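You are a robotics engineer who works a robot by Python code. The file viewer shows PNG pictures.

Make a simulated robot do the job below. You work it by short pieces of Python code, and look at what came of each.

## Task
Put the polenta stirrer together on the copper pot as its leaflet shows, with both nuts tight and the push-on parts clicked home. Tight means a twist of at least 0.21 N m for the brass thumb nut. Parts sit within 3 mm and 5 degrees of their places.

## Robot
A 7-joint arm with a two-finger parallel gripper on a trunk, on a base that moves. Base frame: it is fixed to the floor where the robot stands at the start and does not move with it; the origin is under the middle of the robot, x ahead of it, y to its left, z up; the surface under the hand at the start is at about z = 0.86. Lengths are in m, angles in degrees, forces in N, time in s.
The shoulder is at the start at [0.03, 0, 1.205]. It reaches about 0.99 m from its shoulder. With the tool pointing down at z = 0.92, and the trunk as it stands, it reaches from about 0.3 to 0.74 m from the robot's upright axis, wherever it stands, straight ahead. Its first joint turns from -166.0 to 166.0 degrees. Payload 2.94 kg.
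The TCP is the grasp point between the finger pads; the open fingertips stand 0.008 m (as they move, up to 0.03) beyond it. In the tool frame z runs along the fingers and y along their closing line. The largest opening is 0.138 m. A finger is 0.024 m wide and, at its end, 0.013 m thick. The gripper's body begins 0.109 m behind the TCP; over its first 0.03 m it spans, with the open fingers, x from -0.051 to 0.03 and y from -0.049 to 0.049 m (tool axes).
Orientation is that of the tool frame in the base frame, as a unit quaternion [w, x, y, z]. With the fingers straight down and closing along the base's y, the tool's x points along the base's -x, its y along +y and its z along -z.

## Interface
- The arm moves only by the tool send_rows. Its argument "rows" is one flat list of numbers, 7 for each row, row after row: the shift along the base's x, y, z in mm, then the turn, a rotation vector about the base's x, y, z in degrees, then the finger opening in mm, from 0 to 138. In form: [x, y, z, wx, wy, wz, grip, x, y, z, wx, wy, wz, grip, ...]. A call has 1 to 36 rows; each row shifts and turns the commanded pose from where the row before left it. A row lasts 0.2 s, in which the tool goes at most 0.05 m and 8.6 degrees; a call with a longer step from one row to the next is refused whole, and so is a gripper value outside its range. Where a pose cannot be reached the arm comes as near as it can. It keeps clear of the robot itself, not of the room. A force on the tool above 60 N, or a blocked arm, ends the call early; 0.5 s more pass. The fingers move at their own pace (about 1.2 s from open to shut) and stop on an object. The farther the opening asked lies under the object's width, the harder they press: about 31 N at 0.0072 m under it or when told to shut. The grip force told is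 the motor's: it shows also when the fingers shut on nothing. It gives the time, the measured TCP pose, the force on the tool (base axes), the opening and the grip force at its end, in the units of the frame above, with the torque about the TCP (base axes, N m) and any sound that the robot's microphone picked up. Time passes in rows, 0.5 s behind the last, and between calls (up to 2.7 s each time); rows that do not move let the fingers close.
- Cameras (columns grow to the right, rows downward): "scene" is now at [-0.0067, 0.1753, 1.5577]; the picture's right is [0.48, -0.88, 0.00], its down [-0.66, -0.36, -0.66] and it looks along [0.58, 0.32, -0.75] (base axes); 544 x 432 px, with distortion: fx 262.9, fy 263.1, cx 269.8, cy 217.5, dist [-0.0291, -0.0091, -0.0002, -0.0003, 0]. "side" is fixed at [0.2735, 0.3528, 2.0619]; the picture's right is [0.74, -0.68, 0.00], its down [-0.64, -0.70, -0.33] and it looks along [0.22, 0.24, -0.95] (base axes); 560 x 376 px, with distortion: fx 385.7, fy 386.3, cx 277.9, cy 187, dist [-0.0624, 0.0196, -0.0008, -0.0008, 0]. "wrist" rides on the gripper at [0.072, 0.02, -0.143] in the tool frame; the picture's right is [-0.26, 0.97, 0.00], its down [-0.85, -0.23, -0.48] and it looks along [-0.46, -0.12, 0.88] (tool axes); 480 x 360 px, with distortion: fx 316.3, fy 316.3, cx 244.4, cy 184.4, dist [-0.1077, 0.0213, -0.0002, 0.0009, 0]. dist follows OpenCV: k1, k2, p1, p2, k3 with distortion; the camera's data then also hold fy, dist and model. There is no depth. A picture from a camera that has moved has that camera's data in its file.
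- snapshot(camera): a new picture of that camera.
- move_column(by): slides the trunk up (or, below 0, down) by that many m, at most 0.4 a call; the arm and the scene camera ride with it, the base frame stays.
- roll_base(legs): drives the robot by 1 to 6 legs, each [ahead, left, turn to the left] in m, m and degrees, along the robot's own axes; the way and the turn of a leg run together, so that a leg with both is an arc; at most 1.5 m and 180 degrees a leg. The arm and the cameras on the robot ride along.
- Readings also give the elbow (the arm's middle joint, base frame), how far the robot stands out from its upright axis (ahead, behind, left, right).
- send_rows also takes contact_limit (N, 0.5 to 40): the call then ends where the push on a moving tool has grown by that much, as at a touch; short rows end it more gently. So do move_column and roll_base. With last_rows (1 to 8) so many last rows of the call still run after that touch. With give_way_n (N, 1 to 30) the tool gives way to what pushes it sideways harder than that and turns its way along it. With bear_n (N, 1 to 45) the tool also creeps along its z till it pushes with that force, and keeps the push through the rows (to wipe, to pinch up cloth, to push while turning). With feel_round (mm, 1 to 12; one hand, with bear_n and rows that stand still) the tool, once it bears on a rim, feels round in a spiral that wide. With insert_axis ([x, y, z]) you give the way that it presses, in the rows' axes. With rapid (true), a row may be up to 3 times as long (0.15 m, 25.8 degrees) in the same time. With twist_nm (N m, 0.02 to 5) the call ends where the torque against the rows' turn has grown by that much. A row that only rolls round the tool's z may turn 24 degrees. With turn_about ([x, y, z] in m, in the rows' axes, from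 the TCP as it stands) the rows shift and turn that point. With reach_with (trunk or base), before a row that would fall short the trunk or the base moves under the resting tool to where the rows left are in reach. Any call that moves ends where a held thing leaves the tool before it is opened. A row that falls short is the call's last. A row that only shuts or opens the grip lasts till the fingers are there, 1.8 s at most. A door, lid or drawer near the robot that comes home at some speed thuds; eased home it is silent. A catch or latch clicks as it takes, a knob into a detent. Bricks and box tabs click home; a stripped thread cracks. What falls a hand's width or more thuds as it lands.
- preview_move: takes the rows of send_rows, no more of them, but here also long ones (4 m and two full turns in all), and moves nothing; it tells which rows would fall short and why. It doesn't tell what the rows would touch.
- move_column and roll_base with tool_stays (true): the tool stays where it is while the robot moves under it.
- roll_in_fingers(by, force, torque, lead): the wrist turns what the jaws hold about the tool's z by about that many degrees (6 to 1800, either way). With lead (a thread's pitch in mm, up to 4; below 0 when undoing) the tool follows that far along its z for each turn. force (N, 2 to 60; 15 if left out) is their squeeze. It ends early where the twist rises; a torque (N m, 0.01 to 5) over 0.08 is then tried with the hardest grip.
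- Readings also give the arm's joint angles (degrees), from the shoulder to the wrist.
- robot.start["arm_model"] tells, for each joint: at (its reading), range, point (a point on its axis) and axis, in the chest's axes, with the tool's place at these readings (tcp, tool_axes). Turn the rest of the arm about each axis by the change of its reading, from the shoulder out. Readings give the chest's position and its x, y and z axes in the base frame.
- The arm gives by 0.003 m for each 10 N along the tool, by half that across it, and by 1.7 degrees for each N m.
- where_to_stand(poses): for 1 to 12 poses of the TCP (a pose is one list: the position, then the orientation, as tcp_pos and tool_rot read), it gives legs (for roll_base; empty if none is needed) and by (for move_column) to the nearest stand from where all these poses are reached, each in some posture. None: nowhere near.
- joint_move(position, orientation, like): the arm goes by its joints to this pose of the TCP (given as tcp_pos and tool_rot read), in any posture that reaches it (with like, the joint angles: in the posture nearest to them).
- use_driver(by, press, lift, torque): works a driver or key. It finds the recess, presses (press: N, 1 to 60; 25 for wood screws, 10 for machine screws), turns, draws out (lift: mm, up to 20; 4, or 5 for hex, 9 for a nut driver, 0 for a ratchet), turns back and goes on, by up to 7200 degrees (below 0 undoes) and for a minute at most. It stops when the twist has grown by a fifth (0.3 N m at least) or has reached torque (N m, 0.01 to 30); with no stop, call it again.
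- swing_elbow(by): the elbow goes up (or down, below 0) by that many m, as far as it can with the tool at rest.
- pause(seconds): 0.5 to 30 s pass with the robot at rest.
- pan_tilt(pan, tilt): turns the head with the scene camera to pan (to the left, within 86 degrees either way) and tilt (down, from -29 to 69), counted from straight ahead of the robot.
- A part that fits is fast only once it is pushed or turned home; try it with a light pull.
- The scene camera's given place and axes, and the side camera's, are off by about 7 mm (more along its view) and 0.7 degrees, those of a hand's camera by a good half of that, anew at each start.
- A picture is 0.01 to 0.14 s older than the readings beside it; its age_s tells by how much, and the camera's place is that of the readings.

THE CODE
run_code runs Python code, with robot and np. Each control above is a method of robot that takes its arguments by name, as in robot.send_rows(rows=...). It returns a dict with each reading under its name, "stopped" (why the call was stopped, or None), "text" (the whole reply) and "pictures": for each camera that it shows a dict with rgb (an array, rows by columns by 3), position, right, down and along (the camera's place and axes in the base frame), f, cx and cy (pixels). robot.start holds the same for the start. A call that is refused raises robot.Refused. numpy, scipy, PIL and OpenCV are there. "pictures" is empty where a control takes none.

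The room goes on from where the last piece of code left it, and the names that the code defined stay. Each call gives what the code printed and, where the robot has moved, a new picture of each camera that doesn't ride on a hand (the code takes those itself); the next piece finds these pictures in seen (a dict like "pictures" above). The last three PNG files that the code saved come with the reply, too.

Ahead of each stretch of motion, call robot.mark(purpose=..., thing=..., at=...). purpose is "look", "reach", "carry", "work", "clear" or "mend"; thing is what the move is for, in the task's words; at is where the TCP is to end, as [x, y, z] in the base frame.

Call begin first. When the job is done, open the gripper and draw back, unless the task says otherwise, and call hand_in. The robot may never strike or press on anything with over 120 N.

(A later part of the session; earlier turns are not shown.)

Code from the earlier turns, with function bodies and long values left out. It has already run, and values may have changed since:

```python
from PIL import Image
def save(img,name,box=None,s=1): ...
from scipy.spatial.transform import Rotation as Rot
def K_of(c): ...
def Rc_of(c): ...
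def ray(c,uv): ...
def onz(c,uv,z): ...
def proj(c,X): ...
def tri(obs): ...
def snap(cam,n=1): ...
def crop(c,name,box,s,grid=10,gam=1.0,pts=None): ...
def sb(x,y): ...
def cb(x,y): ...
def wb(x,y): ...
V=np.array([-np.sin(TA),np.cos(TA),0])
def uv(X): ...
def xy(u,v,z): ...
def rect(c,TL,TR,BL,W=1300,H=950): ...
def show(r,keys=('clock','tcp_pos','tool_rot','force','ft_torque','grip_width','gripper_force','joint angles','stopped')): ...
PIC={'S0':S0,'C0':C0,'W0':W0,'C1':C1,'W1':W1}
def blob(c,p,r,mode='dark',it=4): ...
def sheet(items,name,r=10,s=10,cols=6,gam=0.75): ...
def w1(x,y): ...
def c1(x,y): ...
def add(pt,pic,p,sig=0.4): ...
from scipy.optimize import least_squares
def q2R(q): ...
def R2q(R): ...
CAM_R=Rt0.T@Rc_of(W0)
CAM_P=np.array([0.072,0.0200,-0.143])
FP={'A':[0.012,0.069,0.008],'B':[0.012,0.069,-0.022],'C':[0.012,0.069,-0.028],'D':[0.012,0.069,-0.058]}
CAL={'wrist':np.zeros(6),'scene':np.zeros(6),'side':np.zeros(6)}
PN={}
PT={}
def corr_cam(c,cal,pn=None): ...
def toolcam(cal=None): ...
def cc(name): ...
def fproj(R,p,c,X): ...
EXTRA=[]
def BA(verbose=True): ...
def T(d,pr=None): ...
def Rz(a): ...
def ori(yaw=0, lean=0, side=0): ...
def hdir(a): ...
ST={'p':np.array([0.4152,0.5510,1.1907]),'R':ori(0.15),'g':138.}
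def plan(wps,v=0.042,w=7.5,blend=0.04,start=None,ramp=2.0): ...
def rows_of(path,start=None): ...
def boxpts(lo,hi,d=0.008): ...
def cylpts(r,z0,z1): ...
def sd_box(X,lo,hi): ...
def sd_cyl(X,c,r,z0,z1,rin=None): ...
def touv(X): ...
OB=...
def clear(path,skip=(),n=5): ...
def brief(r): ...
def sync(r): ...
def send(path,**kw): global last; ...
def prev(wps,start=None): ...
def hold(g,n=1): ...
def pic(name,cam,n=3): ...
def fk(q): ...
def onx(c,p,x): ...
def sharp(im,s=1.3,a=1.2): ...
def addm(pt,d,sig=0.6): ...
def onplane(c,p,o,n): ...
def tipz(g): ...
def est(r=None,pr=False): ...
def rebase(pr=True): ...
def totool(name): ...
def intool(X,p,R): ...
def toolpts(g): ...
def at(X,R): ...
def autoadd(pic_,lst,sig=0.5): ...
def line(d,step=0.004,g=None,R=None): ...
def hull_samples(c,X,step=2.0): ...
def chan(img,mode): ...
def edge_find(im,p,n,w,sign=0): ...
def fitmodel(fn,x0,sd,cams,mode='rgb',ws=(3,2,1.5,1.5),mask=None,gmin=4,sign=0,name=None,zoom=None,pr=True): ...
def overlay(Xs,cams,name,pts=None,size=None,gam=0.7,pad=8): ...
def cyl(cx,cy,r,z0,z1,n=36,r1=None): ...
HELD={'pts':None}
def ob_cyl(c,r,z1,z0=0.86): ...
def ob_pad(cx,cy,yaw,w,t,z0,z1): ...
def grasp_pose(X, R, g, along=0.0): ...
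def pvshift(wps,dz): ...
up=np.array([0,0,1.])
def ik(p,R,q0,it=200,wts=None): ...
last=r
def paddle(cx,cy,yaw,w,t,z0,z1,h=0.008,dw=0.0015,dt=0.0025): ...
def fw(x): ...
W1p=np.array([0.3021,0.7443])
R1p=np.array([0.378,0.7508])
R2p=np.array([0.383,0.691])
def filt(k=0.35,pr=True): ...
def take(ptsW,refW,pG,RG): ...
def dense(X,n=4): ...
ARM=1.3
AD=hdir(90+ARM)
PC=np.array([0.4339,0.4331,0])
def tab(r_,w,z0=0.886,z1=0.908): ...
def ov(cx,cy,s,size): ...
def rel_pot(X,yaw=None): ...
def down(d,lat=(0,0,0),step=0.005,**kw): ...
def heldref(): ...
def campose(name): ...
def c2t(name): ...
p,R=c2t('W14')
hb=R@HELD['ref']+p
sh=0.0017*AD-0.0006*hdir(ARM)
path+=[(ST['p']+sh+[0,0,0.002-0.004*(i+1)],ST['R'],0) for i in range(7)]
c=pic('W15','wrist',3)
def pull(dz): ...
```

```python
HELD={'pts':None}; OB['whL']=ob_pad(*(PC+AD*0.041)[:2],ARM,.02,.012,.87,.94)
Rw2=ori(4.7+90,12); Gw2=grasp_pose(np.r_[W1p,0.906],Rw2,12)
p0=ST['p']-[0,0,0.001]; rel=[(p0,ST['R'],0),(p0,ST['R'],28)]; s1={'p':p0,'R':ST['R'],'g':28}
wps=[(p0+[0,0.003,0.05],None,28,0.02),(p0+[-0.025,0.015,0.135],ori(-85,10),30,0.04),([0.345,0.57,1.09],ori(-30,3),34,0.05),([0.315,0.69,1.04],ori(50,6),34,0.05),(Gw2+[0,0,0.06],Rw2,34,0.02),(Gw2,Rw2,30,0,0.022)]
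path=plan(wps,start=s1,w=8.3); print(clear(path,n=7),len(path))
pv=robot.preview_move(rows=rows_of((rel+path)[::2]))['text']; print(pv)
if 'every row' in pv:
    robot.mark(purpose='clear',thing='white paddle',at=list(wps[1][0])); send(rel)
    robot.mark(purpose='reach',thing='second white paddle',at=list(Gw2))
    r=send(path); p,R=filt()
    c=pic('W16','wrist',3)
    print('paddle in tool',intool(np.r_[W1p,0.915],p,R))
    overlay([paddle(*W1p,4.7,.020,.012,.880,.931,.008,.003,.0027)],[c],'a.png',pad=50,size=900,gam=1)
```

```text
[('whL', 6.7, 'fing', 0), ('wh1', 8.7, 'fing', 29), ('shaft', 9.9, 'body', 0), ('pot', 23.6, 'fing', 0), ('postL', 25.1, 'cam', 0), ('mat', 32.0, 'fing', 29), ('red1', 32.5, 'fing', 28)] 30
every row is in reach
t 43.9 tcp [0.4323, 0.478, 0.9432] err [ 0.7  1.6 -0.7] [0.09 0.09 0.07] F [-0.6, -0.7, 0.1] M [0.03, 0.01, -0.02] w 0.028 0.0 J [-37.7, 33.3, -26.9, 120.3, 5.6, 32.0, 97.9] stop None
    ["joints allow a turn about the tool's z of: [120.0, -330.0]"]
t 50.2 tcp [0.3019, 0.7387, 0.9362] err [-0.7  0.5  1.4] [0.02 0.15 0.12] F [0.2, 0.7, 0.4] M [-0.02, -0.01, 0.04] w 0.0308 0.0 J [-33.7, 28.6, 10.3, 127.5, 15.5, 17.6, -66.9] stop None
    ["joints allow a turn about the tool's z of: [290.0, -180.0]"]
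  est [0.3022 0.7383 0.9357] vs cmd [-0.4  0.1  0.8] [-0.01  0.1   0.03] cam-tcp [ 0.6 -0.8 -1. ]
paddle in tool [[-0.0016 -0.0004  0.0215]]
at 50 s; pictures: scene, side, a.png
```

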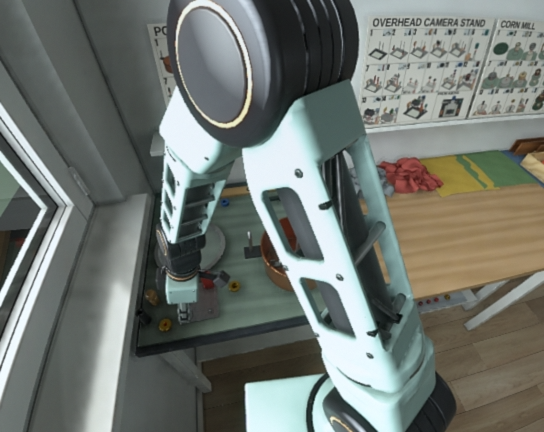

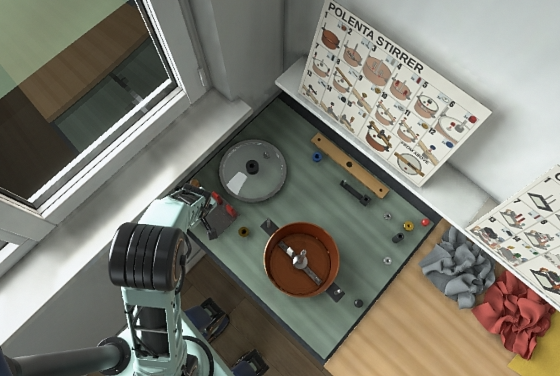

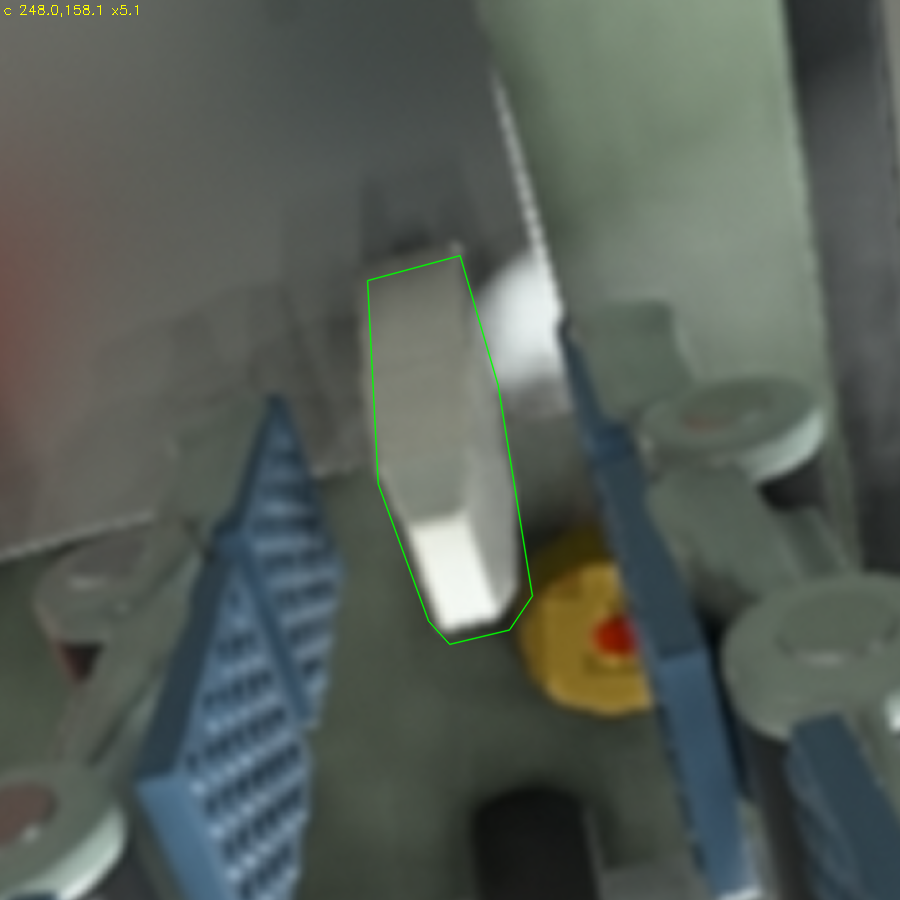

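```python
o=ov(248.0,158.1,5.1,900)
add('wh1','W16',o(456,573),0.6)
add('wh2','W10',ov(247.2,152.6,5.1,900)(470,585),0.7)
add('tabOL','W13',(227.7,69.3),0.6); add('tabOL','W14',(227.4,81.5),0.6)
PT['tabOL']=PC+AD*0.073+[0,0,0.9095]
EXTRA.append(lambda P,fp:[(np.linalg.norm((P['tabOL']-P['pin'])[:2])-0.072)/0.0005,(P['tabOL'][2]-P['outL'][2]-0.0065)/0.001,(P['wh1'][2]-P['wh2'][2])/0.0002])
BA(False); print({k:np.round(PT[k],4) for k in('wh1','wh2','red2','postL','postR','pin','tabOL','outL')},np.round(CAL['wrist'][:3]*1e3,1),np.round(np.degrees(CAL['wrist'][3:]),2),{k:np.round(np.r_[v[:3]*1e3,np.degrees(v[3:])],2) for k,v in PN.items() if k[0]=='W'},FP['A'],FP['A50'])
p,R=c2t('W16'); print('paddle in tool',intool(np.r_[PT['wh1'][:2],0.915],p,R))
```

```text
{'wh1': array([0.3025, 0.7436, 0.9305]), 'wh2': array([0.3076, 0.6849, 0.9305]), 'red2': array([0.3831, 0.6908, 0.9504]), 'postL': array([0.4294, 0.5651, 1.0517]), 'postR': array([0.4391, 0.3013, 1.0517]), 'pin': array([0.4343, 0.4332, 0.9028]), 'tabOL': array([0.4311, 0.5056, 0.9077]), 'outL': array([0.6848, 0.8689, 0.9019])} [-1.9 -0.6  0.9] [ 0.03 -0.09  0.29] {'W0': array([ 0.37,  0.06,  0.4 ,  0.04, -0.03, -0.02]), 'W1': array([-0.12, -0.22,  0.  , -0.02,  0.02, -0.01]), 'W3': array([ 0.3 ,  0.31, -0.07, -0.01, -0.02,  0.02]), 'W4': array([-0.64, -0.09, -0.36, -0.01,  0.05, -0.01]), 'W6': array([-0.29,  0.17, -0.33,  0.03,  0.03, -0.01]), 'W9': array([ 0.23, -0.07, -0.05, -0.01, -0.01,  0.03]), 'W10': array([-0.16,  0.22, -0.17,  0.01,  0.01, -0.  ]), 'W13': array([-0.06, -0.12,  0.04, -0.01,  0.  , -0.  ]), 'W14': array([ 0.1 , -0.83,  0.27, -0.04, -0.  ,  0.01]), 'W16': array([-0.02,  0.44,  0.36,  0.02, -0.  ,  0.  ])} [0.012  0.0694 0.0072] [0.0116 0.0255 0.0292]
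paddle in tool [[-0.001  -0.0002  0.0212]]
at 50 s; pictures: none, as the robot has not moved
```

```python
W1p=PT['wh1'][:2].copy(); PC=np.array([0.4342,0.4332,0])
r=send(hold(0,1)); pG,RG=filt(); pic('W17','wrist',2)
take(dense(paddle(*W1p,4.7,.020,.012,.880,.931)),np.r_[W1p,0.880],pG,RG); print(HELD['ref'])
del OB['wh1']
ARM=1.9; AD=hdir(90+ARM)
RR=Rz(ARM-4.7)@RG; TR=PC-AD*0.040
wps=[(pG+[0,0,0.03],None,0,0.01,0.018),(pG+[0.005,-0.02,0.11],None,0,0.04),(at([0.365,0.46,1.02],RR),RR,0,0.05),(at(TR+[-0.006,-0.006,1.01],RR),RR,0,0.03),(at(TR+[0,0,0.916],RR),RR,0,0,0.028)]
path=plan(wps); path+=[path[-1]]; print(clear(path,skip=('mat',),n=6),len(path)); pv=robot.preview_move(rows=rows_of(path))['text']; print(pv)
if 'every row' in pv and last['grip_width']>0.009:
    robot.mark(purpose='carry',thing='second white paddle',at=list(at(TR+[0,0,0.889],RR)))
    r=send(path); filt(0.2)
    c=pic('W18','wrist',3)
    crop(c,'a.png',(190,40,300,200),7,gam=0.9)
```

```text
t 51.0 tcp [0.3019, 0.7388, 0.9364] err [-0.6  0.6  1.3] [-0.05  0.03  0.1 ] F [-0.3, 1.1, -0.7] M [0.0, 0.03, 0.01] w 0.0124 30.2 J [-33.7, 28.5, 10.3, 127.5, 15.5, 17.6, -66.9] stop None
    ['mean force: [0.05, 0.0, -0.19]', "joints allow a turn about the tool's z of: [290.0, -180.0]"]
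  est [0.3022 0.7383 0.9359] vs cmd [-0.2  0.1  0.7] [-0.03  0.01  0.01] cam-tcp [ 0.7 -1.  -1.1]
[ 0.0064 -0.0007  0.0557]
[('shaft', 6.5, 'fing', 12), ('nutL', 31.2, 'held', 0), ('pot', 31.6, 'fing', 17), ('postR', 35.5, 'body', 17), ('red1', 47.9, 'fing', 0), ('red2', 53.2, 'fing', 0)] 19
every row is in reach
t 55.0 tcp [0.4351, 0.3883, 0.9717] err [ 0.1  0.4 -0.2] [-0.28 -0.43  0.07] F [-0.4, 0.8, -0.2] M [-0.01, -0.04, -0.01] w 0.0124 30.8 J [4.5, 27.5, -9.9, 119.3, 25.7, 39.4, -126.5] stop None
    ["joints allow a turn about the tool's z of: [330.0, -120.0]"]
  est [0.436  0.3877 0.9721] vs cmd [ 0.9 -0.2  0.2] [-0.18 -0.35  0.03] cam-tcp [ 1.7 -1.2  0.8]
at 55 s; pictures: scene, side, a.png
```

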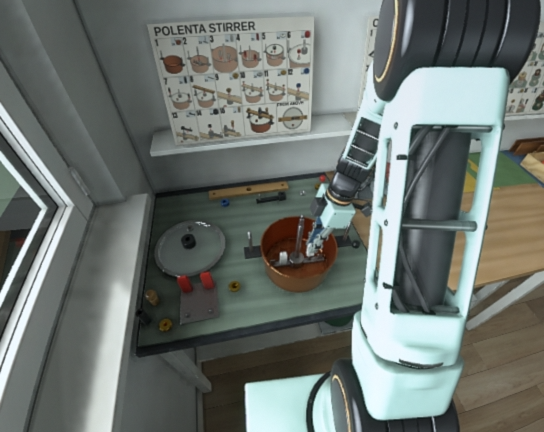

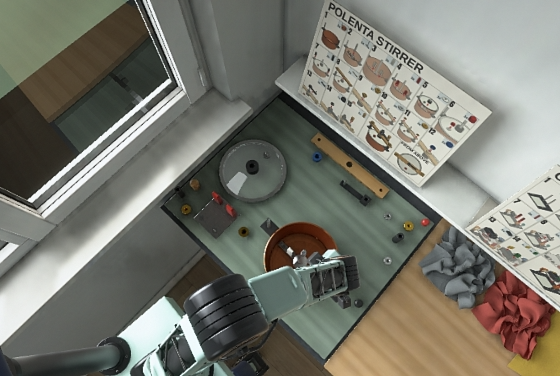

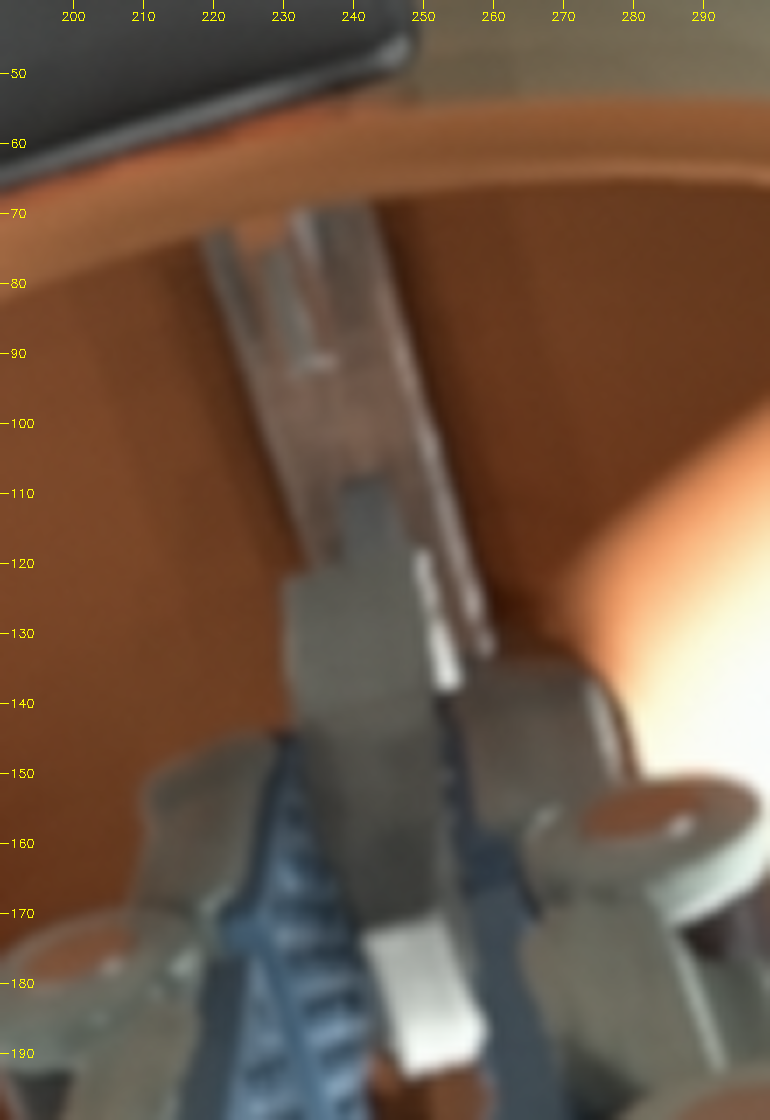

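```python
def fit_held(name,shape,cor,ref,sd=(0.003,0.0008,0.0012),tilt=0.7):
    # shape: points about the part's reference, in world axes at this picture; fits a shift of the part (tool x, tool y, up) and a turn about tool y
    c=cc(name); p,R=c2t(name); o=R@ref+p; ax=np.array([np.cross(R[:,1],up),R[:,1],up]); ax[0]/=np.linalg.norm(ax[0])
    def X(x): return o+x[:3]@ax+Rot.from_rotvec(R[:,1]*np.radians(x[3])).apply(shape)
    s=least_squares(lambda x:np.r_[np.concatenate([(proj(c,X(x)[j])[0]-q)/0.7 for j,q in cor]),x[:3]/np.array(sd),x[3]/tilt],np.zeros(4),x_scale=[1e-3]*3+[1])
    print('  held fit',np.round(s.x[:3]*1e3,2),round(s.x[3],2),'res',np.round(s.fun[:-4]*0.7,1))
    return o+s.x[:3]@ax
shL=paddle(0,0,ARM,.020,.0124,0,.051,.008,.003,.0027); shR=paddle(0,0,ARM+180,.020,.0124,0,.051,.008,.003,.0027)
ref1=np.array([0.00887238,0.00046108,0.05454679])
for nm,tabs in (('W14',[((224.9,72.1),.9090),((229.9,90.9),.9090),((239.3,106.8),.8880)]),('W15',[((233.5,110.5),.9090)])):
    b=fit_held(nm,shL,[(2,(229.75,118.8)),(3,(249.7,113.7)),(8,(245,190)),(9,(256.25,187.3)),(10,(239.5,170.75)),(11,(250.75,168.25))],ref1)
    dz=b[2]-{'W14':0.9090,'W15':0.888}[nm]
    print(nm,rel_pot(b),[rel_pot(onz(cc(nm),q,z+dz))-rel_pot(b) for q,z in tabs])
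b=fit_held('W18',shR,[(2,(229.9,121.9)),(3,(248.9,117.8)),(10,(241.5,172.4)),(11,(252.4,170.1)),(9,(258.4,190.9)),(8,(247.8,193.8))],HELD['ref'])
print(rel_pot(b)); c=cc('W18')
print([rel_pot(onz(c,q,z))-rel_pot(b) for q,z in [((229.5,75.5),.909),((233.5,92.6),.909),((241.6,107.4),.888)]])
print('sides',[rel_pot(onz(c,q,.888)) for q in[(218.5,72.6),(233.5,120.2),(241.6,68.5),(258.8,130.9)]])
```

```text
held fit [-0.08 -0.65 -0.28] 0.19 res [-0.6  0.4 -1.6  0.2  0.6  0.4  1.9 -0.1 -1.2  0.   0.8 -0.9]
W14 [ -0.6  39.6 910. ] [array([ 0.4, 39.8,  0. ]), array([-0.2, 28. ,  0. ]), array([  0.4,   6.2, -21. ])]
  held fit [-0.05 -0.53 -0.32] 0.23 res [-0.4  0.4 -1.4  0.2  0.5  0.4  1.8 -0.  -1.3  0.   0.7 -0.9]
W15 [ -0.5  42.1 888.4] [array([ 0.4, 25.2, 21. ])]
  held fit [ 0.07  0.94 -0.29] -0.03 res [ 1.2  0.3  1.  -0.6 -1.9  1.4  0.3  0.4  0.6 -0.8 -1.2 -0.7]
[  1.  -40.7 916.5]
[array([ -0.9, -37. ,  -7.5]), array([ -0.1, -25.6,  -7.5]), array([ -0.5,  -4.2, -28.5])]
sides [array([  8.5, -74. , 888. ]), array([  9. , -36.6, 888. ]), array([ -7. , -72.3, 888. ]), array([ -6.8, -22.4, 888. ])]
at 55 s; pictures: none, as the robot has not moved
```

```python
robot.mark(purpose='work',thing='second white paddle',at=list(at(TR+[0,0,0.889],RR)))
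r=down(0.0335,lat=-0.0002*AD,step=0.004,contact_limit=14); print(rel_pot(heldref()))
```

```text
t 57.6 tcp [0.4342, 0.388, 0.9449] err [-1.   0.3  6.5] [-0.07 -0.19  0.  ] F [0.6, -0.1, 0.8] M [0.03, 0.07, -0.04] w 0.0124 31.1 J [6.2, 31.1, -8.1, 119.5, 27.4, 36.0, -128.5] stop stopped in row 9: the force on the tool changed by as much as was asked; the commanded pose now lies on the row's line, as far along as the tool got
    ["joints allow a turn about the tool's z of: [330.0, -120.0]", 'heard: snap', "stopped in row 9: the force on the tool changed by as much as was asked; the commanded pose now lies on the row's line, as far along as the tool got"]
[  0.3 -40.1 888.7]
at 58 s; pictures: scene, side
```

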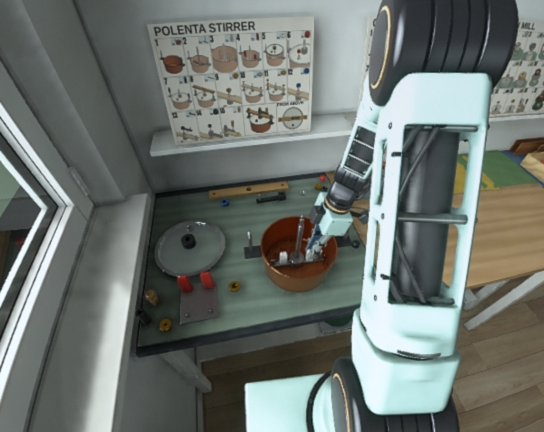

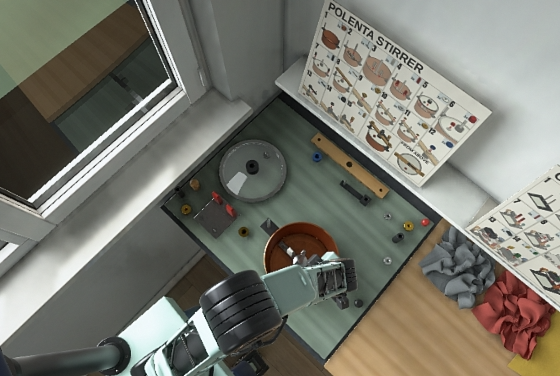

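```python
ST['g']=0
pic('W19','wrist',2)
r=pull(0.0014)
HELD={'pts':None}; OB['whR']=ob_pad(*(PC-AD*0.040)[:2],ARM,.02,.012,.87,.94)
OB['pot']=lambda X:sd_cyl(X,PC,0.107,0.86,0.977,0.099)
Rr1=ori(4.7+90,1); Gr1=grasp_pose(np.r_[R1p,0.925]+V*0.002,Rr1,12)
p0=ST['p']-[0,0,0.001]; rel=[(p0,ST['R'],0),(p0,ST['R'],28)]; s1={'p':p0,'R':ST['R'],'g':28}
wps=[(p0+[0,-0.003,0.05],None,28,0.02),(p0+[-0.035,-0.008,0.12],None,30,0.03),([0.355,0.46,1.07],ori(93,7),34,0.04),([0.36,0.70,1.05],Rr1,34,0.04),(Gr1+[0,0,0.06],Rr1,34,0.02),(Gr1,Rr1,30,0,0.022)]
path=plan(wps,start=s1,w=8.3); path+=[path[-1]]; cl=clear(path,n=7); print(cl,len(path))
pv=robot.preview_move(rows=rows_of((rel+path)))['text']; print(pv)
if 'every row' in pv and cl[0][1]>5 and r['force'][2]<-1:
    robot.mark(purpose='clear',thing='second white paddle',at=list(wps[1][0])); send(rel)
    robot.mark(purpose='reach',thing='red paddle',at=list(Gr1))
    r=send(path); p,R=filt()
    c=pic('W20','wrist',3); pic('S20','side',3)
    print('paddle in tool',intool(np.r_[R1p,0.935],p,R))
    overlay([paddle(*R1p,4.7,.026,.011,.879,.9505,.008,.003,.0023)],[c],'a.png',pad=50,size=900,gam=1)
```

```text
t 58.3 tcp [0.4342, 0.388, 0.9449] err [ 0.   0.  -1.4] [0. 0. 0.] F [-0.3, -0.1, 1.1] M [0.02, 0.02, 0.0] w 0.0124 30.7 J [6.2, 31.1, -8.0, 119.5, 27.4, 35.9, -128.5] stop None
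    ['mean force: [0.86, 0.29, 0.21]', "joints allow a turn about the tool's z of: [330.0, -120.0]"]
[('whR', 6.5, 'fing', 0), ('red1', 8.5, 'fing', 16), ('shaft', 11.9, 'body', 0), ('pot', 23.0, 'fing', 0), ('postR', 27.9, 'cam', 0), ('postL', 28.1, 'fing', 8), ('lid', 29.7, 'fing', 16)] 18
every row is in reach
at 58 s; pictures: scene, side
```

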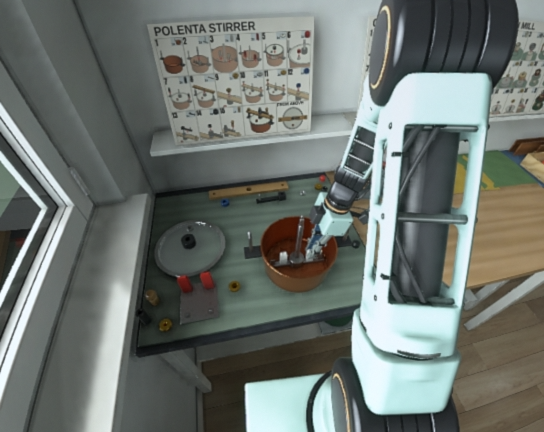

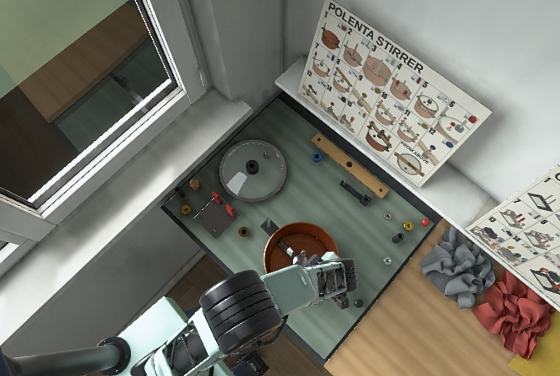

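```python
r=pull(0.0014)
def meanF(r):
    for l in r['text'].split('\n'):
        if l.startswith('mean force'): return eval(l.split(':')[1])
    return r['force']
p0=ST['p']-[0,0,0.001]; rel=[(p0,ST['R'],0),(p0,ST['R'],28)]; s1={'p':p0,'R':ST['R'],'g':28}
wps[0]=(p0+[0,-0.003,0.05],None,28,0.02)
path=plan(wps,start=s1,w=8.3); path+=[path[-1]]; cl=clear(path,n=7)
if cl[0][1]>5 and meanF(r)[2]<-1:
    robot.mark(purpose='clear',thing='second white paddle',at=list(wps[1][0])); send(rel)
    robot.mark(purpose='reach',thing='red paddle',at=list(Gr1))
    r=send(path); p,R=filt(0.7)
    c=pic('W20','wrist',3); pic('S20','side',3)
    print('paddle in tool',intool(np.r_[R1p,0.935],p,R))
    overlay([paddle(*R1p,4.7,.026,.011,.879,.9505,.008,.003,.0023)],[c],'a.png',pad=50,size=900,gam=1)
```

```text
t 59.0 tcp [0.4353, 0.3875, 0.9444] err [ 1.1 -0.5 -3.3] [-0.17  0.01 -0.08] F [0.0, -1.4, -4.2] M [-0.08, -0.02, 0.01] w 0.0124 30.5 J [5.9, 30.9, -8.2, 119.7, 27.2, 35.8, -128.2] stop None
    ['mean force: [0.12, -1.82, -3.58]', "joints allow a turn about the tool's z of: [330.0, -120.0]"]
t 59.7 tcp [0.4356, 0.388, 0.9447] err [ 1.4  0.  -2. ] [ 0.23 -0.08  0.07] F [0.4, -0.2, 0.6] M [-0.01, -0.01, -0.01] w 0.0284 0.2 J [6.5, 31.0, -7.8, 119.5, 27.6, 36.0, -128.8] stop None
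    ["joints allow a turn about the tool's z of: [330.0, -120.0]"]
t 63.4 tcp [0.3781, 0.752, 0.9542] err [ 0.2 -0.3 -0.3] [ 0.06 -0.12  0.24] F [0.3, 0.3, -0.3] M [0.04, 0.0, 0.01] w 0.03 0.0 J [-38.6, 34.7, 5.2, 108.0, -3.6, 36.8, -49.4] stop None
    ["joints allow a turn about the tool's z of: [270.0, -170.0]"]
  est [0.3791 0.7512 0.9539] vs cmd [ 1.2 -1.1 -0.6] [-0.02 -0.09  0.25] cam-tcp [ 1.9 -1.6 -0.6]
paddle in tool [[0.0006 0.0011 0.0189]]
at 63 s; pictures: scene, side, a.png
```

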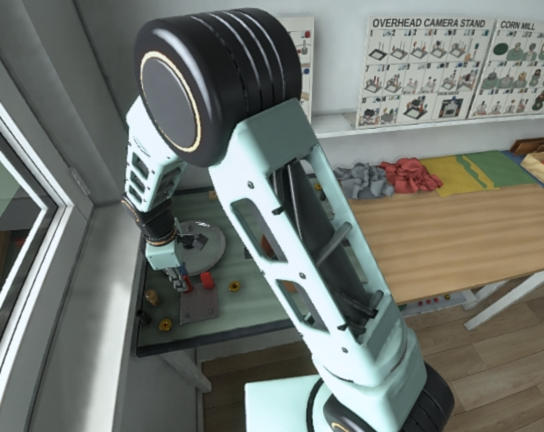

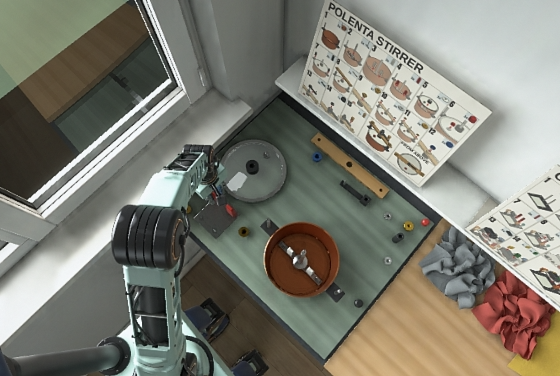

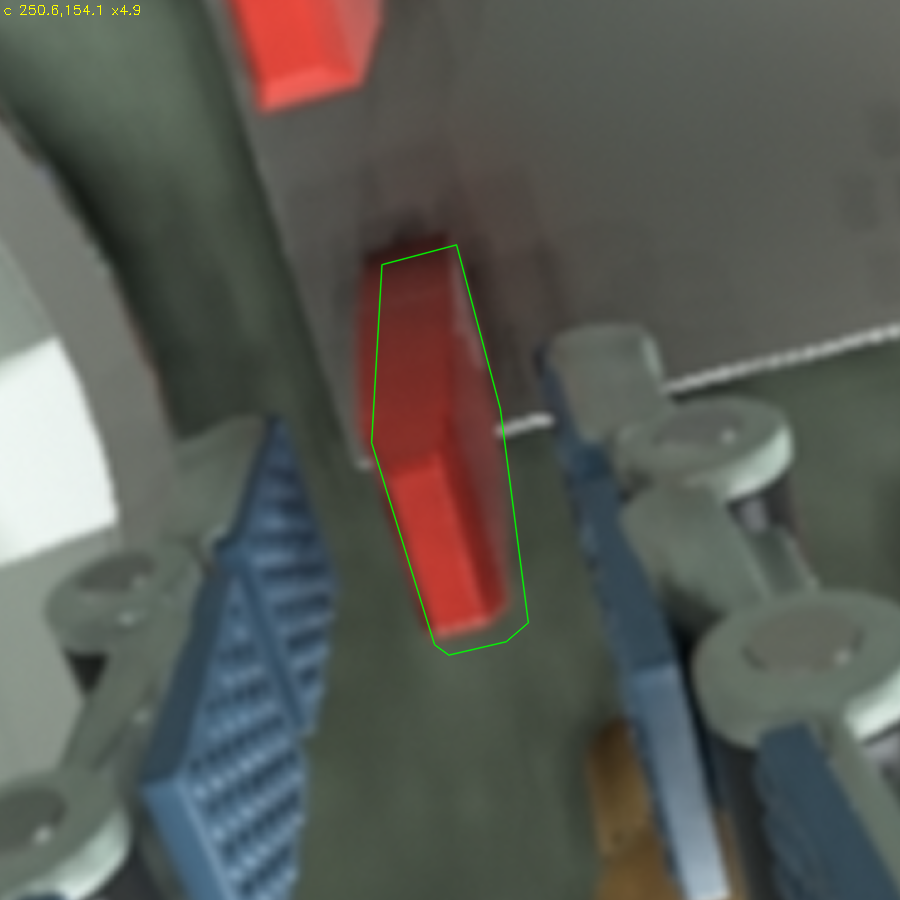

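```python
r=send(hold(0,1)); pG,RG=filt(); c=pic('W21','wrist',3)
take(dense(paddle(*R1p,4.7,.026,.011,.879,.9505)),np.r_[R1p,0.879],pG,RG); print(HELD['ref'])
del OB['red1']
a=crop(c,None,(210,95,290,205),8,gam=0.7); s=cc('S20'); b=crop(s,None,(265,215,345,305),8,gam=0.7,pts=proj(s,[PC+AD*t+hdir(ARM)*w+[0,0,0.888] for t in np.linspace(-.085,.085,12) for w in(-.008,.008)]))
Image.fromarray(np.hstack([a,np.vstack([b,np.zeros((160,640,3),np.uint8)])])).save('a.png')
```

```text
t 64.2 tcp [0.378, 0.752, 0.9544] err [-0.7  0.5  0.3] [ 0.15  0.03 -0.5 ] F [-0.5, 1.2, 0.6] M [0.0, 0.0, -0.02] w 0.0111 30.7 J [-38.7, 34.6, 5.0, 108.1, -3.5, 36.7, -49.0] stop None
    ['mean force: [-0.27, -0.05, -0.22]', "joints allow a turn about the tool's z of: [270.0, -170.0]"]
  est [0.3782 0.7518 0.9546] vs cmd [-0.6  0.3  0.6] [ 0.09  0.04 -0.49] cam-tcp [ 0.3 -0.4  0.5]
[0.0024 0.0003 0.0756]
at 64 s; pictures: scene, side, a.png
```

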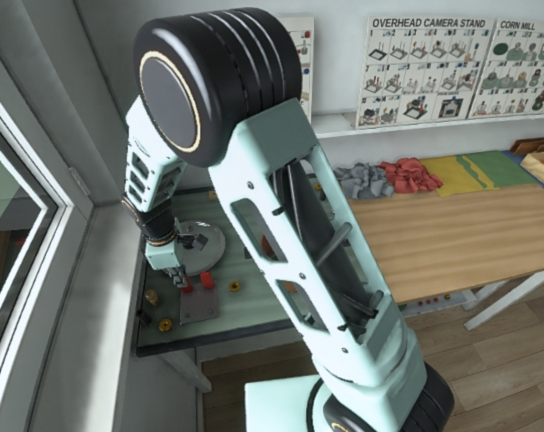

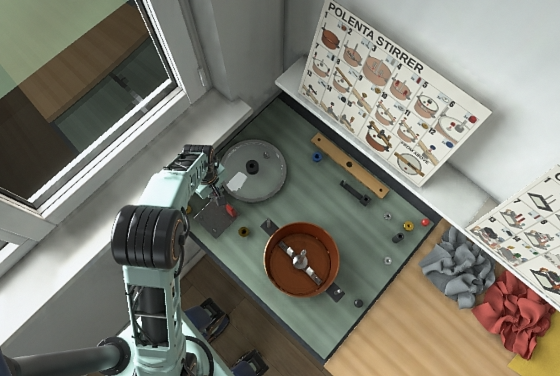

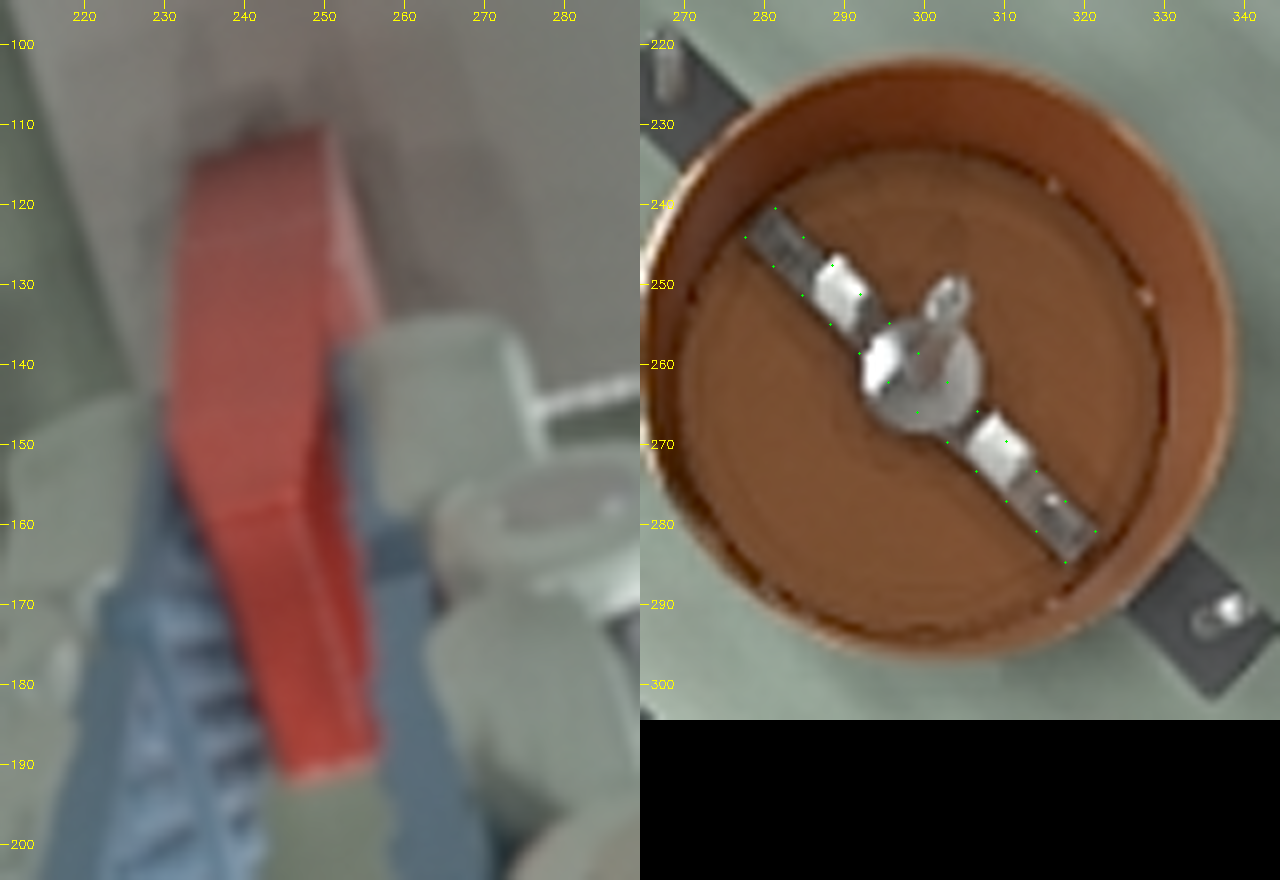

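```python
shr=lambda yaw:paddle(0,0,yaw,.026,.0111,0,.0715,.008,.003,.0023)
b=fit_held('W21',shr(4.3+180),[(2,(233.25,114.5)),(3,(250.5,110.4)),(10,(236.4,159.75)),(11,(247,157.4)),(8,(245.1,192.6)),(9,(256,190.1)),(6,(230.1,148.25))],HELD['ref'],sd=(0.003,0.0015,0.001))
p,R=c2t('W21'); HELD['ref']=R.T@(b-p); print(HELD['ref'])
def yawof(R): return np.degrees(np.arctan2(-R[0,1],R[1,1]))
print(yawof(RG))
ARM=2.1; AD=hdir(90+ARM)
RR=Rz(ARM+90-yawof(RG))@RG; TR=PC-AD*0.0722+0.0003*hdir(ARM)
wps=[(pG+[0,0,0.03],None,0,0.01,0.018),(pG+[-0.01,-0.02,0.10],None,0,0.04),(at([0.36,0.56,1.01],RR),RR,0,0.05),(at([0.368,0.41,1.01],RR),RR,0,0.04),(at(TR+[-0.004,0,1.005],RR),RR,0,0.025),(at(TR+[0,0,0.917],RR),RR,0,0,0.026)]
path=plan(wps); path+=[path[-1]]; cl=clear(path,skip=('mat',),n=6); print(cl,len(path)); pv=robot.preview_move(rows=rows_of(path))['text']; print(pv)
if 'every row' in pv and cl[0][1]>7:
    robot.mark(purpose='carry',thing='red paddle',at=list(at(TR+[0,0,0.889],RR)))
    r=send(path); filt(0.2); print(rel_pot(heldref()))
    c=pic('W22','wrist',3)
    crop(c,'a.png',(100,0,400,260),4,gam=0.8,grid=20)
```

```text
held fit [ 0.55 -0.37 -0.14] -0.52 res [ 0.   0.1 -1.9  0.  -1.1 -0.1  0.7 -0.9  0.6  0.1  1.5 -0.3 -0.3  1.1]
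[ 0.0019 -0.0001  0.0758]
94.38802901193353
[('whR', 9.7, 'held', 17), ('pot', 13.0, 'held', 15), ('shaft', 19.3, 'body', 18), ('red2', 23.0, 'held', 3), ('lid', 33.9, 'held', 0), ('postR', 39.2, 'fing', 18)] 20
every row is in reach
t 68.7 tcp [0.4369, 0.3629, 0.9927] err [-0.1  1.4 -0.1] [0.05 0.5  0.17] F [0.1, 0.1, 0.7] M [0.0, -0.01, 0.01] w 0.0111 30.7 J [-0.5, 24.0, -11.7, 119.2, 9.5, 38.3, -110.1] stop None
    ["joints allow a turn about the tool's z of: [330.0, -120.0]"]
  est [0.4378 0.3631 0.9928] vs cmd [ 0.8  1.6 -0. ] [0.05 0.45 0.14] cam-tcp [1.7 0.4 0.1]
[  0.5 -70.5 917. ]
at 69 s; pictures: scene, side, a.png
```

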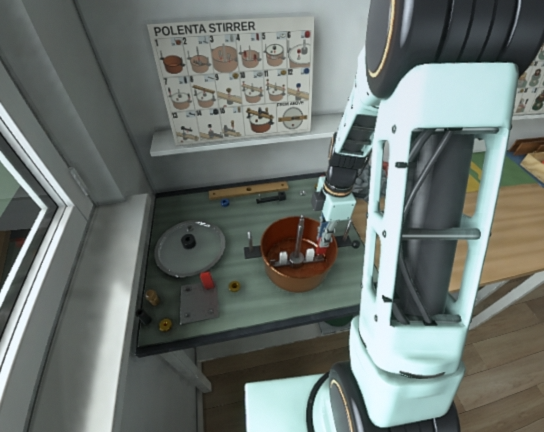

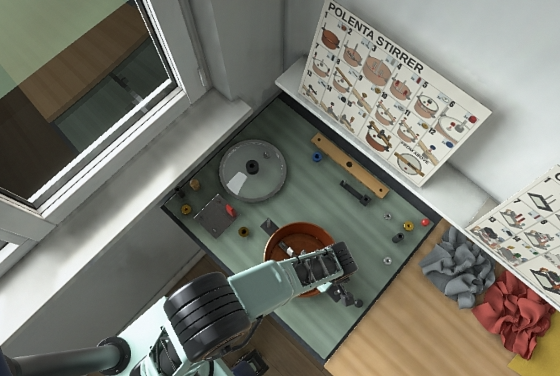

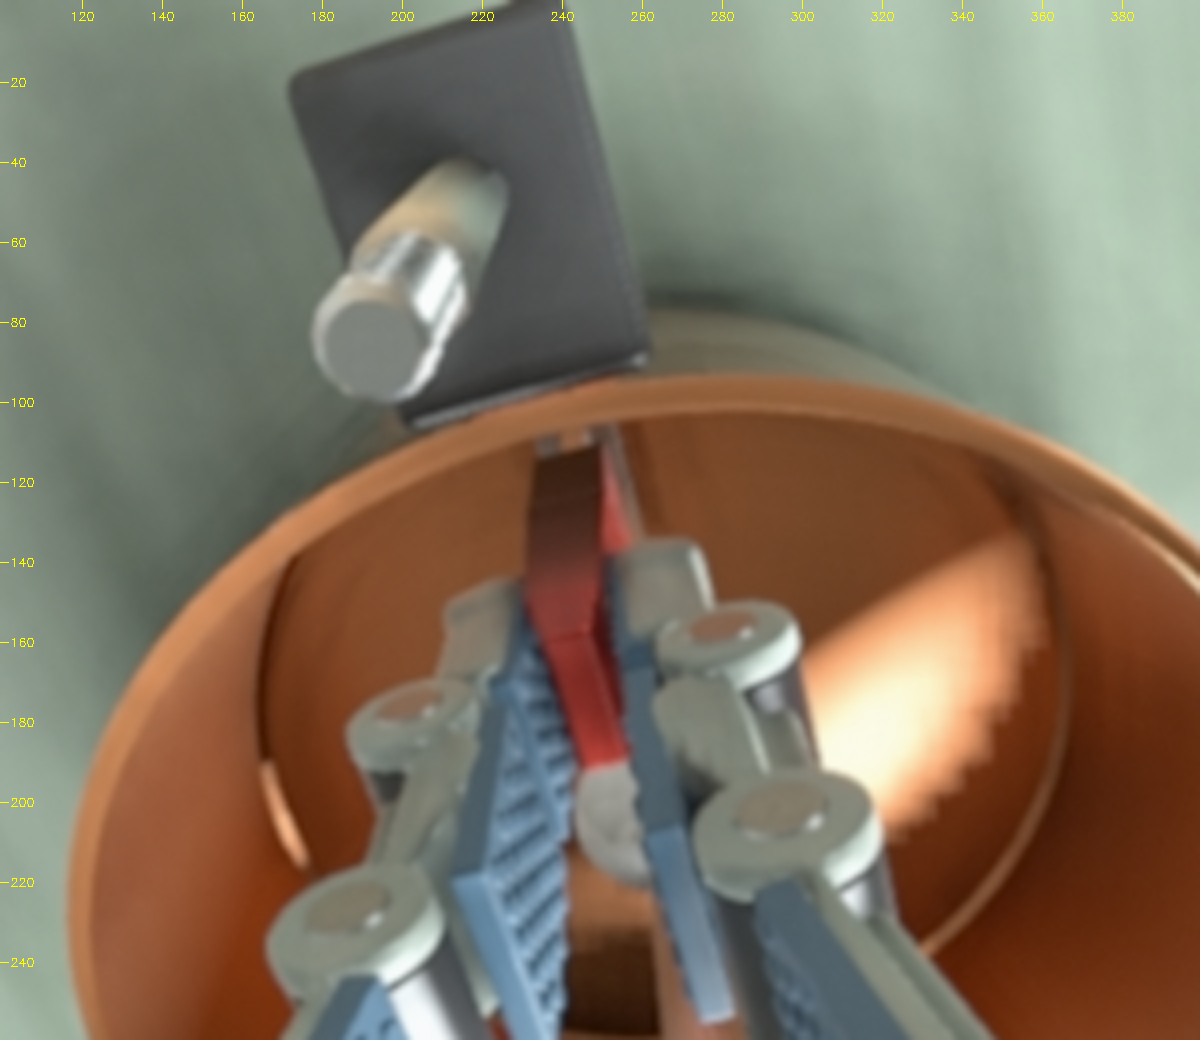

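```python
c=cc('W22'); p,R=c2t('W22'); print('held by cam',rel_pot(R@HELD['ref']+p))
print('post top',rel_pot(onz(c,(192.5,87.0),1.0517)),'expected',rel_pot(PT['postR']))
print('ear',rel_pot(onz(c,(171.3,19.0),PT['earRb'][2])),'expected',rel_pot(PT['earRb']))
print('ear inner corners',[rel_pot(onz(c,q,PT['earRb'][2])) for q in[(202,106.5),(261.5,89.5)]])
c18=cc('W18'); print('W18 ear inner',rel_pot(onz(c18,(248.3,47.5),PT['earRb'][2])))
def rim(cams,r0=0.1015,z=0.977,sign=0,w=3):
    out=[]
    for c in cams:
        im=chan(c['rgb'],'rgb'); a=np.linspace(0,360,240,endpoint=False); X=np.array([PC+r0*hdir(t)+[0,0,z] for t in a]); ok=(X-c['position'])@c['along']>0.05
        q=proj(c,X); q2=proj(c,np.array([PC+(r0+0.001)*hdir(t)+[0,0,z] for t in a])); pts=[]
        for i in np.where(ok)[0]:
            d=(X[i]-c['position']); 
            if d@c['along']/np.linalg.norm(d)<0.72: continue
            n=q2[i]-q[i]; n/=np.linalg.norm(n); e=edge_find(im,q[i],n,w,sign)
            if e and e[1]>6: pts.append(onz(c,q[i]+e[0]*n,z))
        pts=np.array(pts); s=least_squares(lambda x:(np.linalg.norm(pts[:,:2]-x[:2],axis=1)-x[2])/0.0003,[*PC[:2],r0],loss='cauchy')
        print(len(pts),rel_pot(np.r_[s.x[:2],z]),'r',round(s.x[2]*1e3,2),'mad',np.median(np.abs(s.fun))*0.3)
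rim([cc(k) for k in('W1','W13','W14','W15','W18','W19','W22')],0.1015,0.977,w=2.5)
crop(c,'a.png',(215,90,275,135),14,gam=0.7)
```

```text
held by cam [  1.6 -70.4 917. ]
post top [   1.2 -131.8 1051.7] expected [   0.1 -132.  1051.7]
ear [  18.  -151.6  963.5] expected [  17.8 -151.3  963.5]
ear inner corners [array([  17.5, -105.7,  963.5]), array([ -16. , -105.9,  963.5])]
W18 ear inner [ -16.2 -106.7  963.5]
206 [ -2.3   1.3 977. ] r 101.99 mad 0.28016294287849103
167 [ -0.7   1.9 977. ] r 100.98 mad 0.4052584279978094
106 [ -0.1   2.  977. ] r 100.63 mad 0.5460169963253728
84 [  0.2   0.1 977. ] r 101.42 mad 0.7212717164889609
136 [  0.3  -2.3 977. ] r 100.72 mad 0.8492861933100603
117 [ -0.1  -1.  977. ] r 100.83 mad 0.5843440583034598
162 [ -0.   -1.7 977. ] r 101.12 mad 0.7560278728845211
at 69 s; pictures: a.png
```

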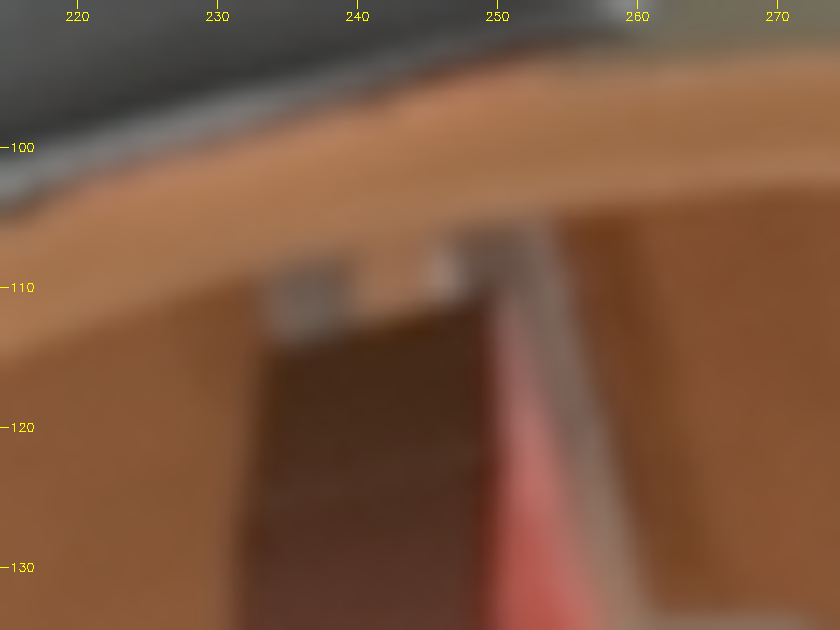

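```python
tb=rel_pot(onplane(c,(242.3,109.7),PC-AD*0.0797,AD)); print(tb)
lat=np.clip(tb[0]-1.6,-1,0.5)*1e-3
robot.mark(purpose='work',thing='red paddle',at=list(at(TR+[0,0,0.889],RR)))
sh=-0.0013*AD+lat*hdir(ARM)
path=[(ST['p']+sh+[0,0,-0.002],ST['R'],0)]+[(ST['p']+sh+[0,0,-0.002-0.004*(i+1)],ST['R'],0) for i in range(8)]
r=send(path,contact_limit=15); print(rel_pot(heldref()))
```

```text
[  1.5 -79.7 897.8]
t 70.7 tcp [0.4372, 0.3611, 0.9632] err [0.1 0.6 4.4] [ 0.29  0.17 -0.02] F [-2.0, 2.0, 8.9] M [0.07, -0.05, -0.01] w 0.0111 30.7 J [1.1, 27.8, -10.2, 119.8, 10.8, 33.7, -111.7] stop None
    ["joints allow a turn about the tool's z of: [330.0, -120.0]", 'heard: snap']
[  0.4 -71.7 887. ]
at 71 s; pictures: scene, side
```

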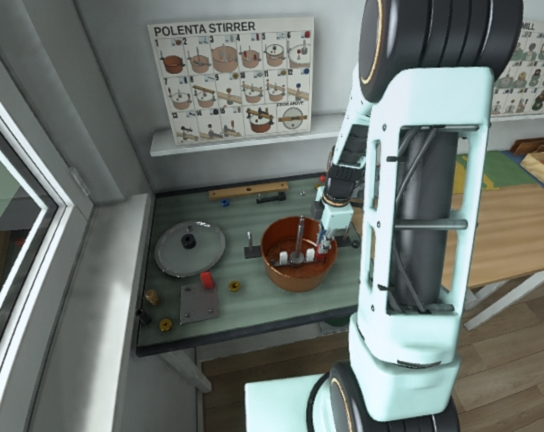

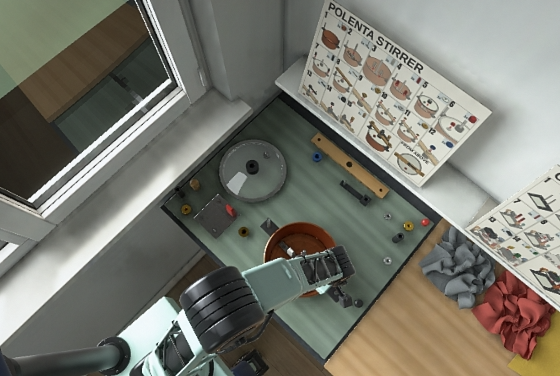

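```python
r=pull(0.0056); ok=meanF(r)[2]<-0.8
HELD={'pts':None}; OB['redR']=ob_pad(*(PC-AD*0.072)[:2],ARM,.026,.011,.87,.96)
Rr2=ori(4.7-90,1); Gr2=grasp_pose(np.r_[R2p,0.925]-V*0.002,Rr2,12)
p0=ST['p']-[0,0,0.001]; rel=[(p0,ST['R'],0),(p0,ST['R'],25)]; s1={'p':p0,'R':ST['R'],'g':25}
wps=[(p0+[0,0,0.045],None,25,0.02),(p0+[-0.045,0.015,0.12],ori(85,1),30,0.03),([0.35,0.48,1.10],ori(25,1),34,0.04),([0.36,0.64,1.06],ori(-55,1),34,0.04),(Gr2+[0,0,0.06],Rr2,34,0.02),(Gr2,Rr2,30,0,0.022)]
path=plan(wps,start=s1,w=8.3); path+=[path[-1]]; cl=clear(path,n=7); print(cl,len(path))
pv=robot.preview_move(rows=rows_of((rel+path)[::2]))['text']; print(pv)
if 'every row' in pv and cl[0][1]>4.5 and ok:
    robot.mark(purpose='clear',thing='red paddle',at=list(wps[1][0])); send(rel)
    robot.mark(purpose='reach',thing='second red paddle',at=list(Gr2))
    r=send(path); p,R=filt(0.5)
    c=pic('W23','wrist',3); pic('S23','side',3)
    print('paddle in tool',intool(np.r_[R2p,0.935],p,R))
    overlay([paddle(*R2p,4.7,.026,.011,.879,.9505,.008,.003,.0023)],[c],'a.png',pad=50,size=900,gam=1)
```

```text
t 71.4 tcp [0.4366, 0.3604, 0.9624] err [-0.5 -0.1 -2. ] [-0.2   0.32  0.14] F [-0.1, 0.3, -3.7] M [-0.17, 0.0, 0.0] w 0.0111 31.1 J [0.6, 27.6, -10.5, 119.8, 10.3, 33.9, -110.9] stop None
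    ['mean force: [0.44, 0.37, -3.52]', "joints allow a turn about the tool's z of: [330.0, -120.0]"]
[('pot', 4.6, 'fing', 0), ('redR', 6.8, 'fing', 0), ('red2', 8.4, 'fing', 28), ('whR', 12.5, 'fing', 0), ('shaft', 17.6, 'body', 0), ('lid', 33.3, 'fing', 28), ('postR', 36.7, 'body', 0)] 30
every row is in reach
t 72.1 tcp [0.437, 0.3602, 0.9627] err [-0.1 -0.3 -0.7] [0.28 0.33 0.14] F [-0.4, 0.8, -0.7] M [0.0, 0.05, -0.02] w 0.0247 0.1 J [1.2, 27.7, -10.2, 119.7, 10.7, 34.0, -111.6] stop None
    ["joints allow a turn about the tool's z of: [330.0, -120.0]"]
t 78.2 tcp [0.3831, 0.6884, 0.9546] err [-0.  -1.1  0.1] [ 0.11 -0.04 -0.24] F [0.7, 0.0, -0.2] M [-0.03, 0.01, 0.0] w 0.0303 0.1 J [-43.4, 31.3, -7.4, 114.7, 5.3, 34.7, 118.0] stop None
    ["joints allow a turn about the tool's z of: [100.0, -350.0]"]
  est [0.383  0.689  0.9551] vs cmd [-0.1 -0.5  0.7] [ 0.12 -0.09 -0.23] cam-tcp [-0.1  1.2  1.1]
paddle in tool [[0.0023 0.0001 0.0201]]
at 78 s; pictures: scene, side, a.png
```

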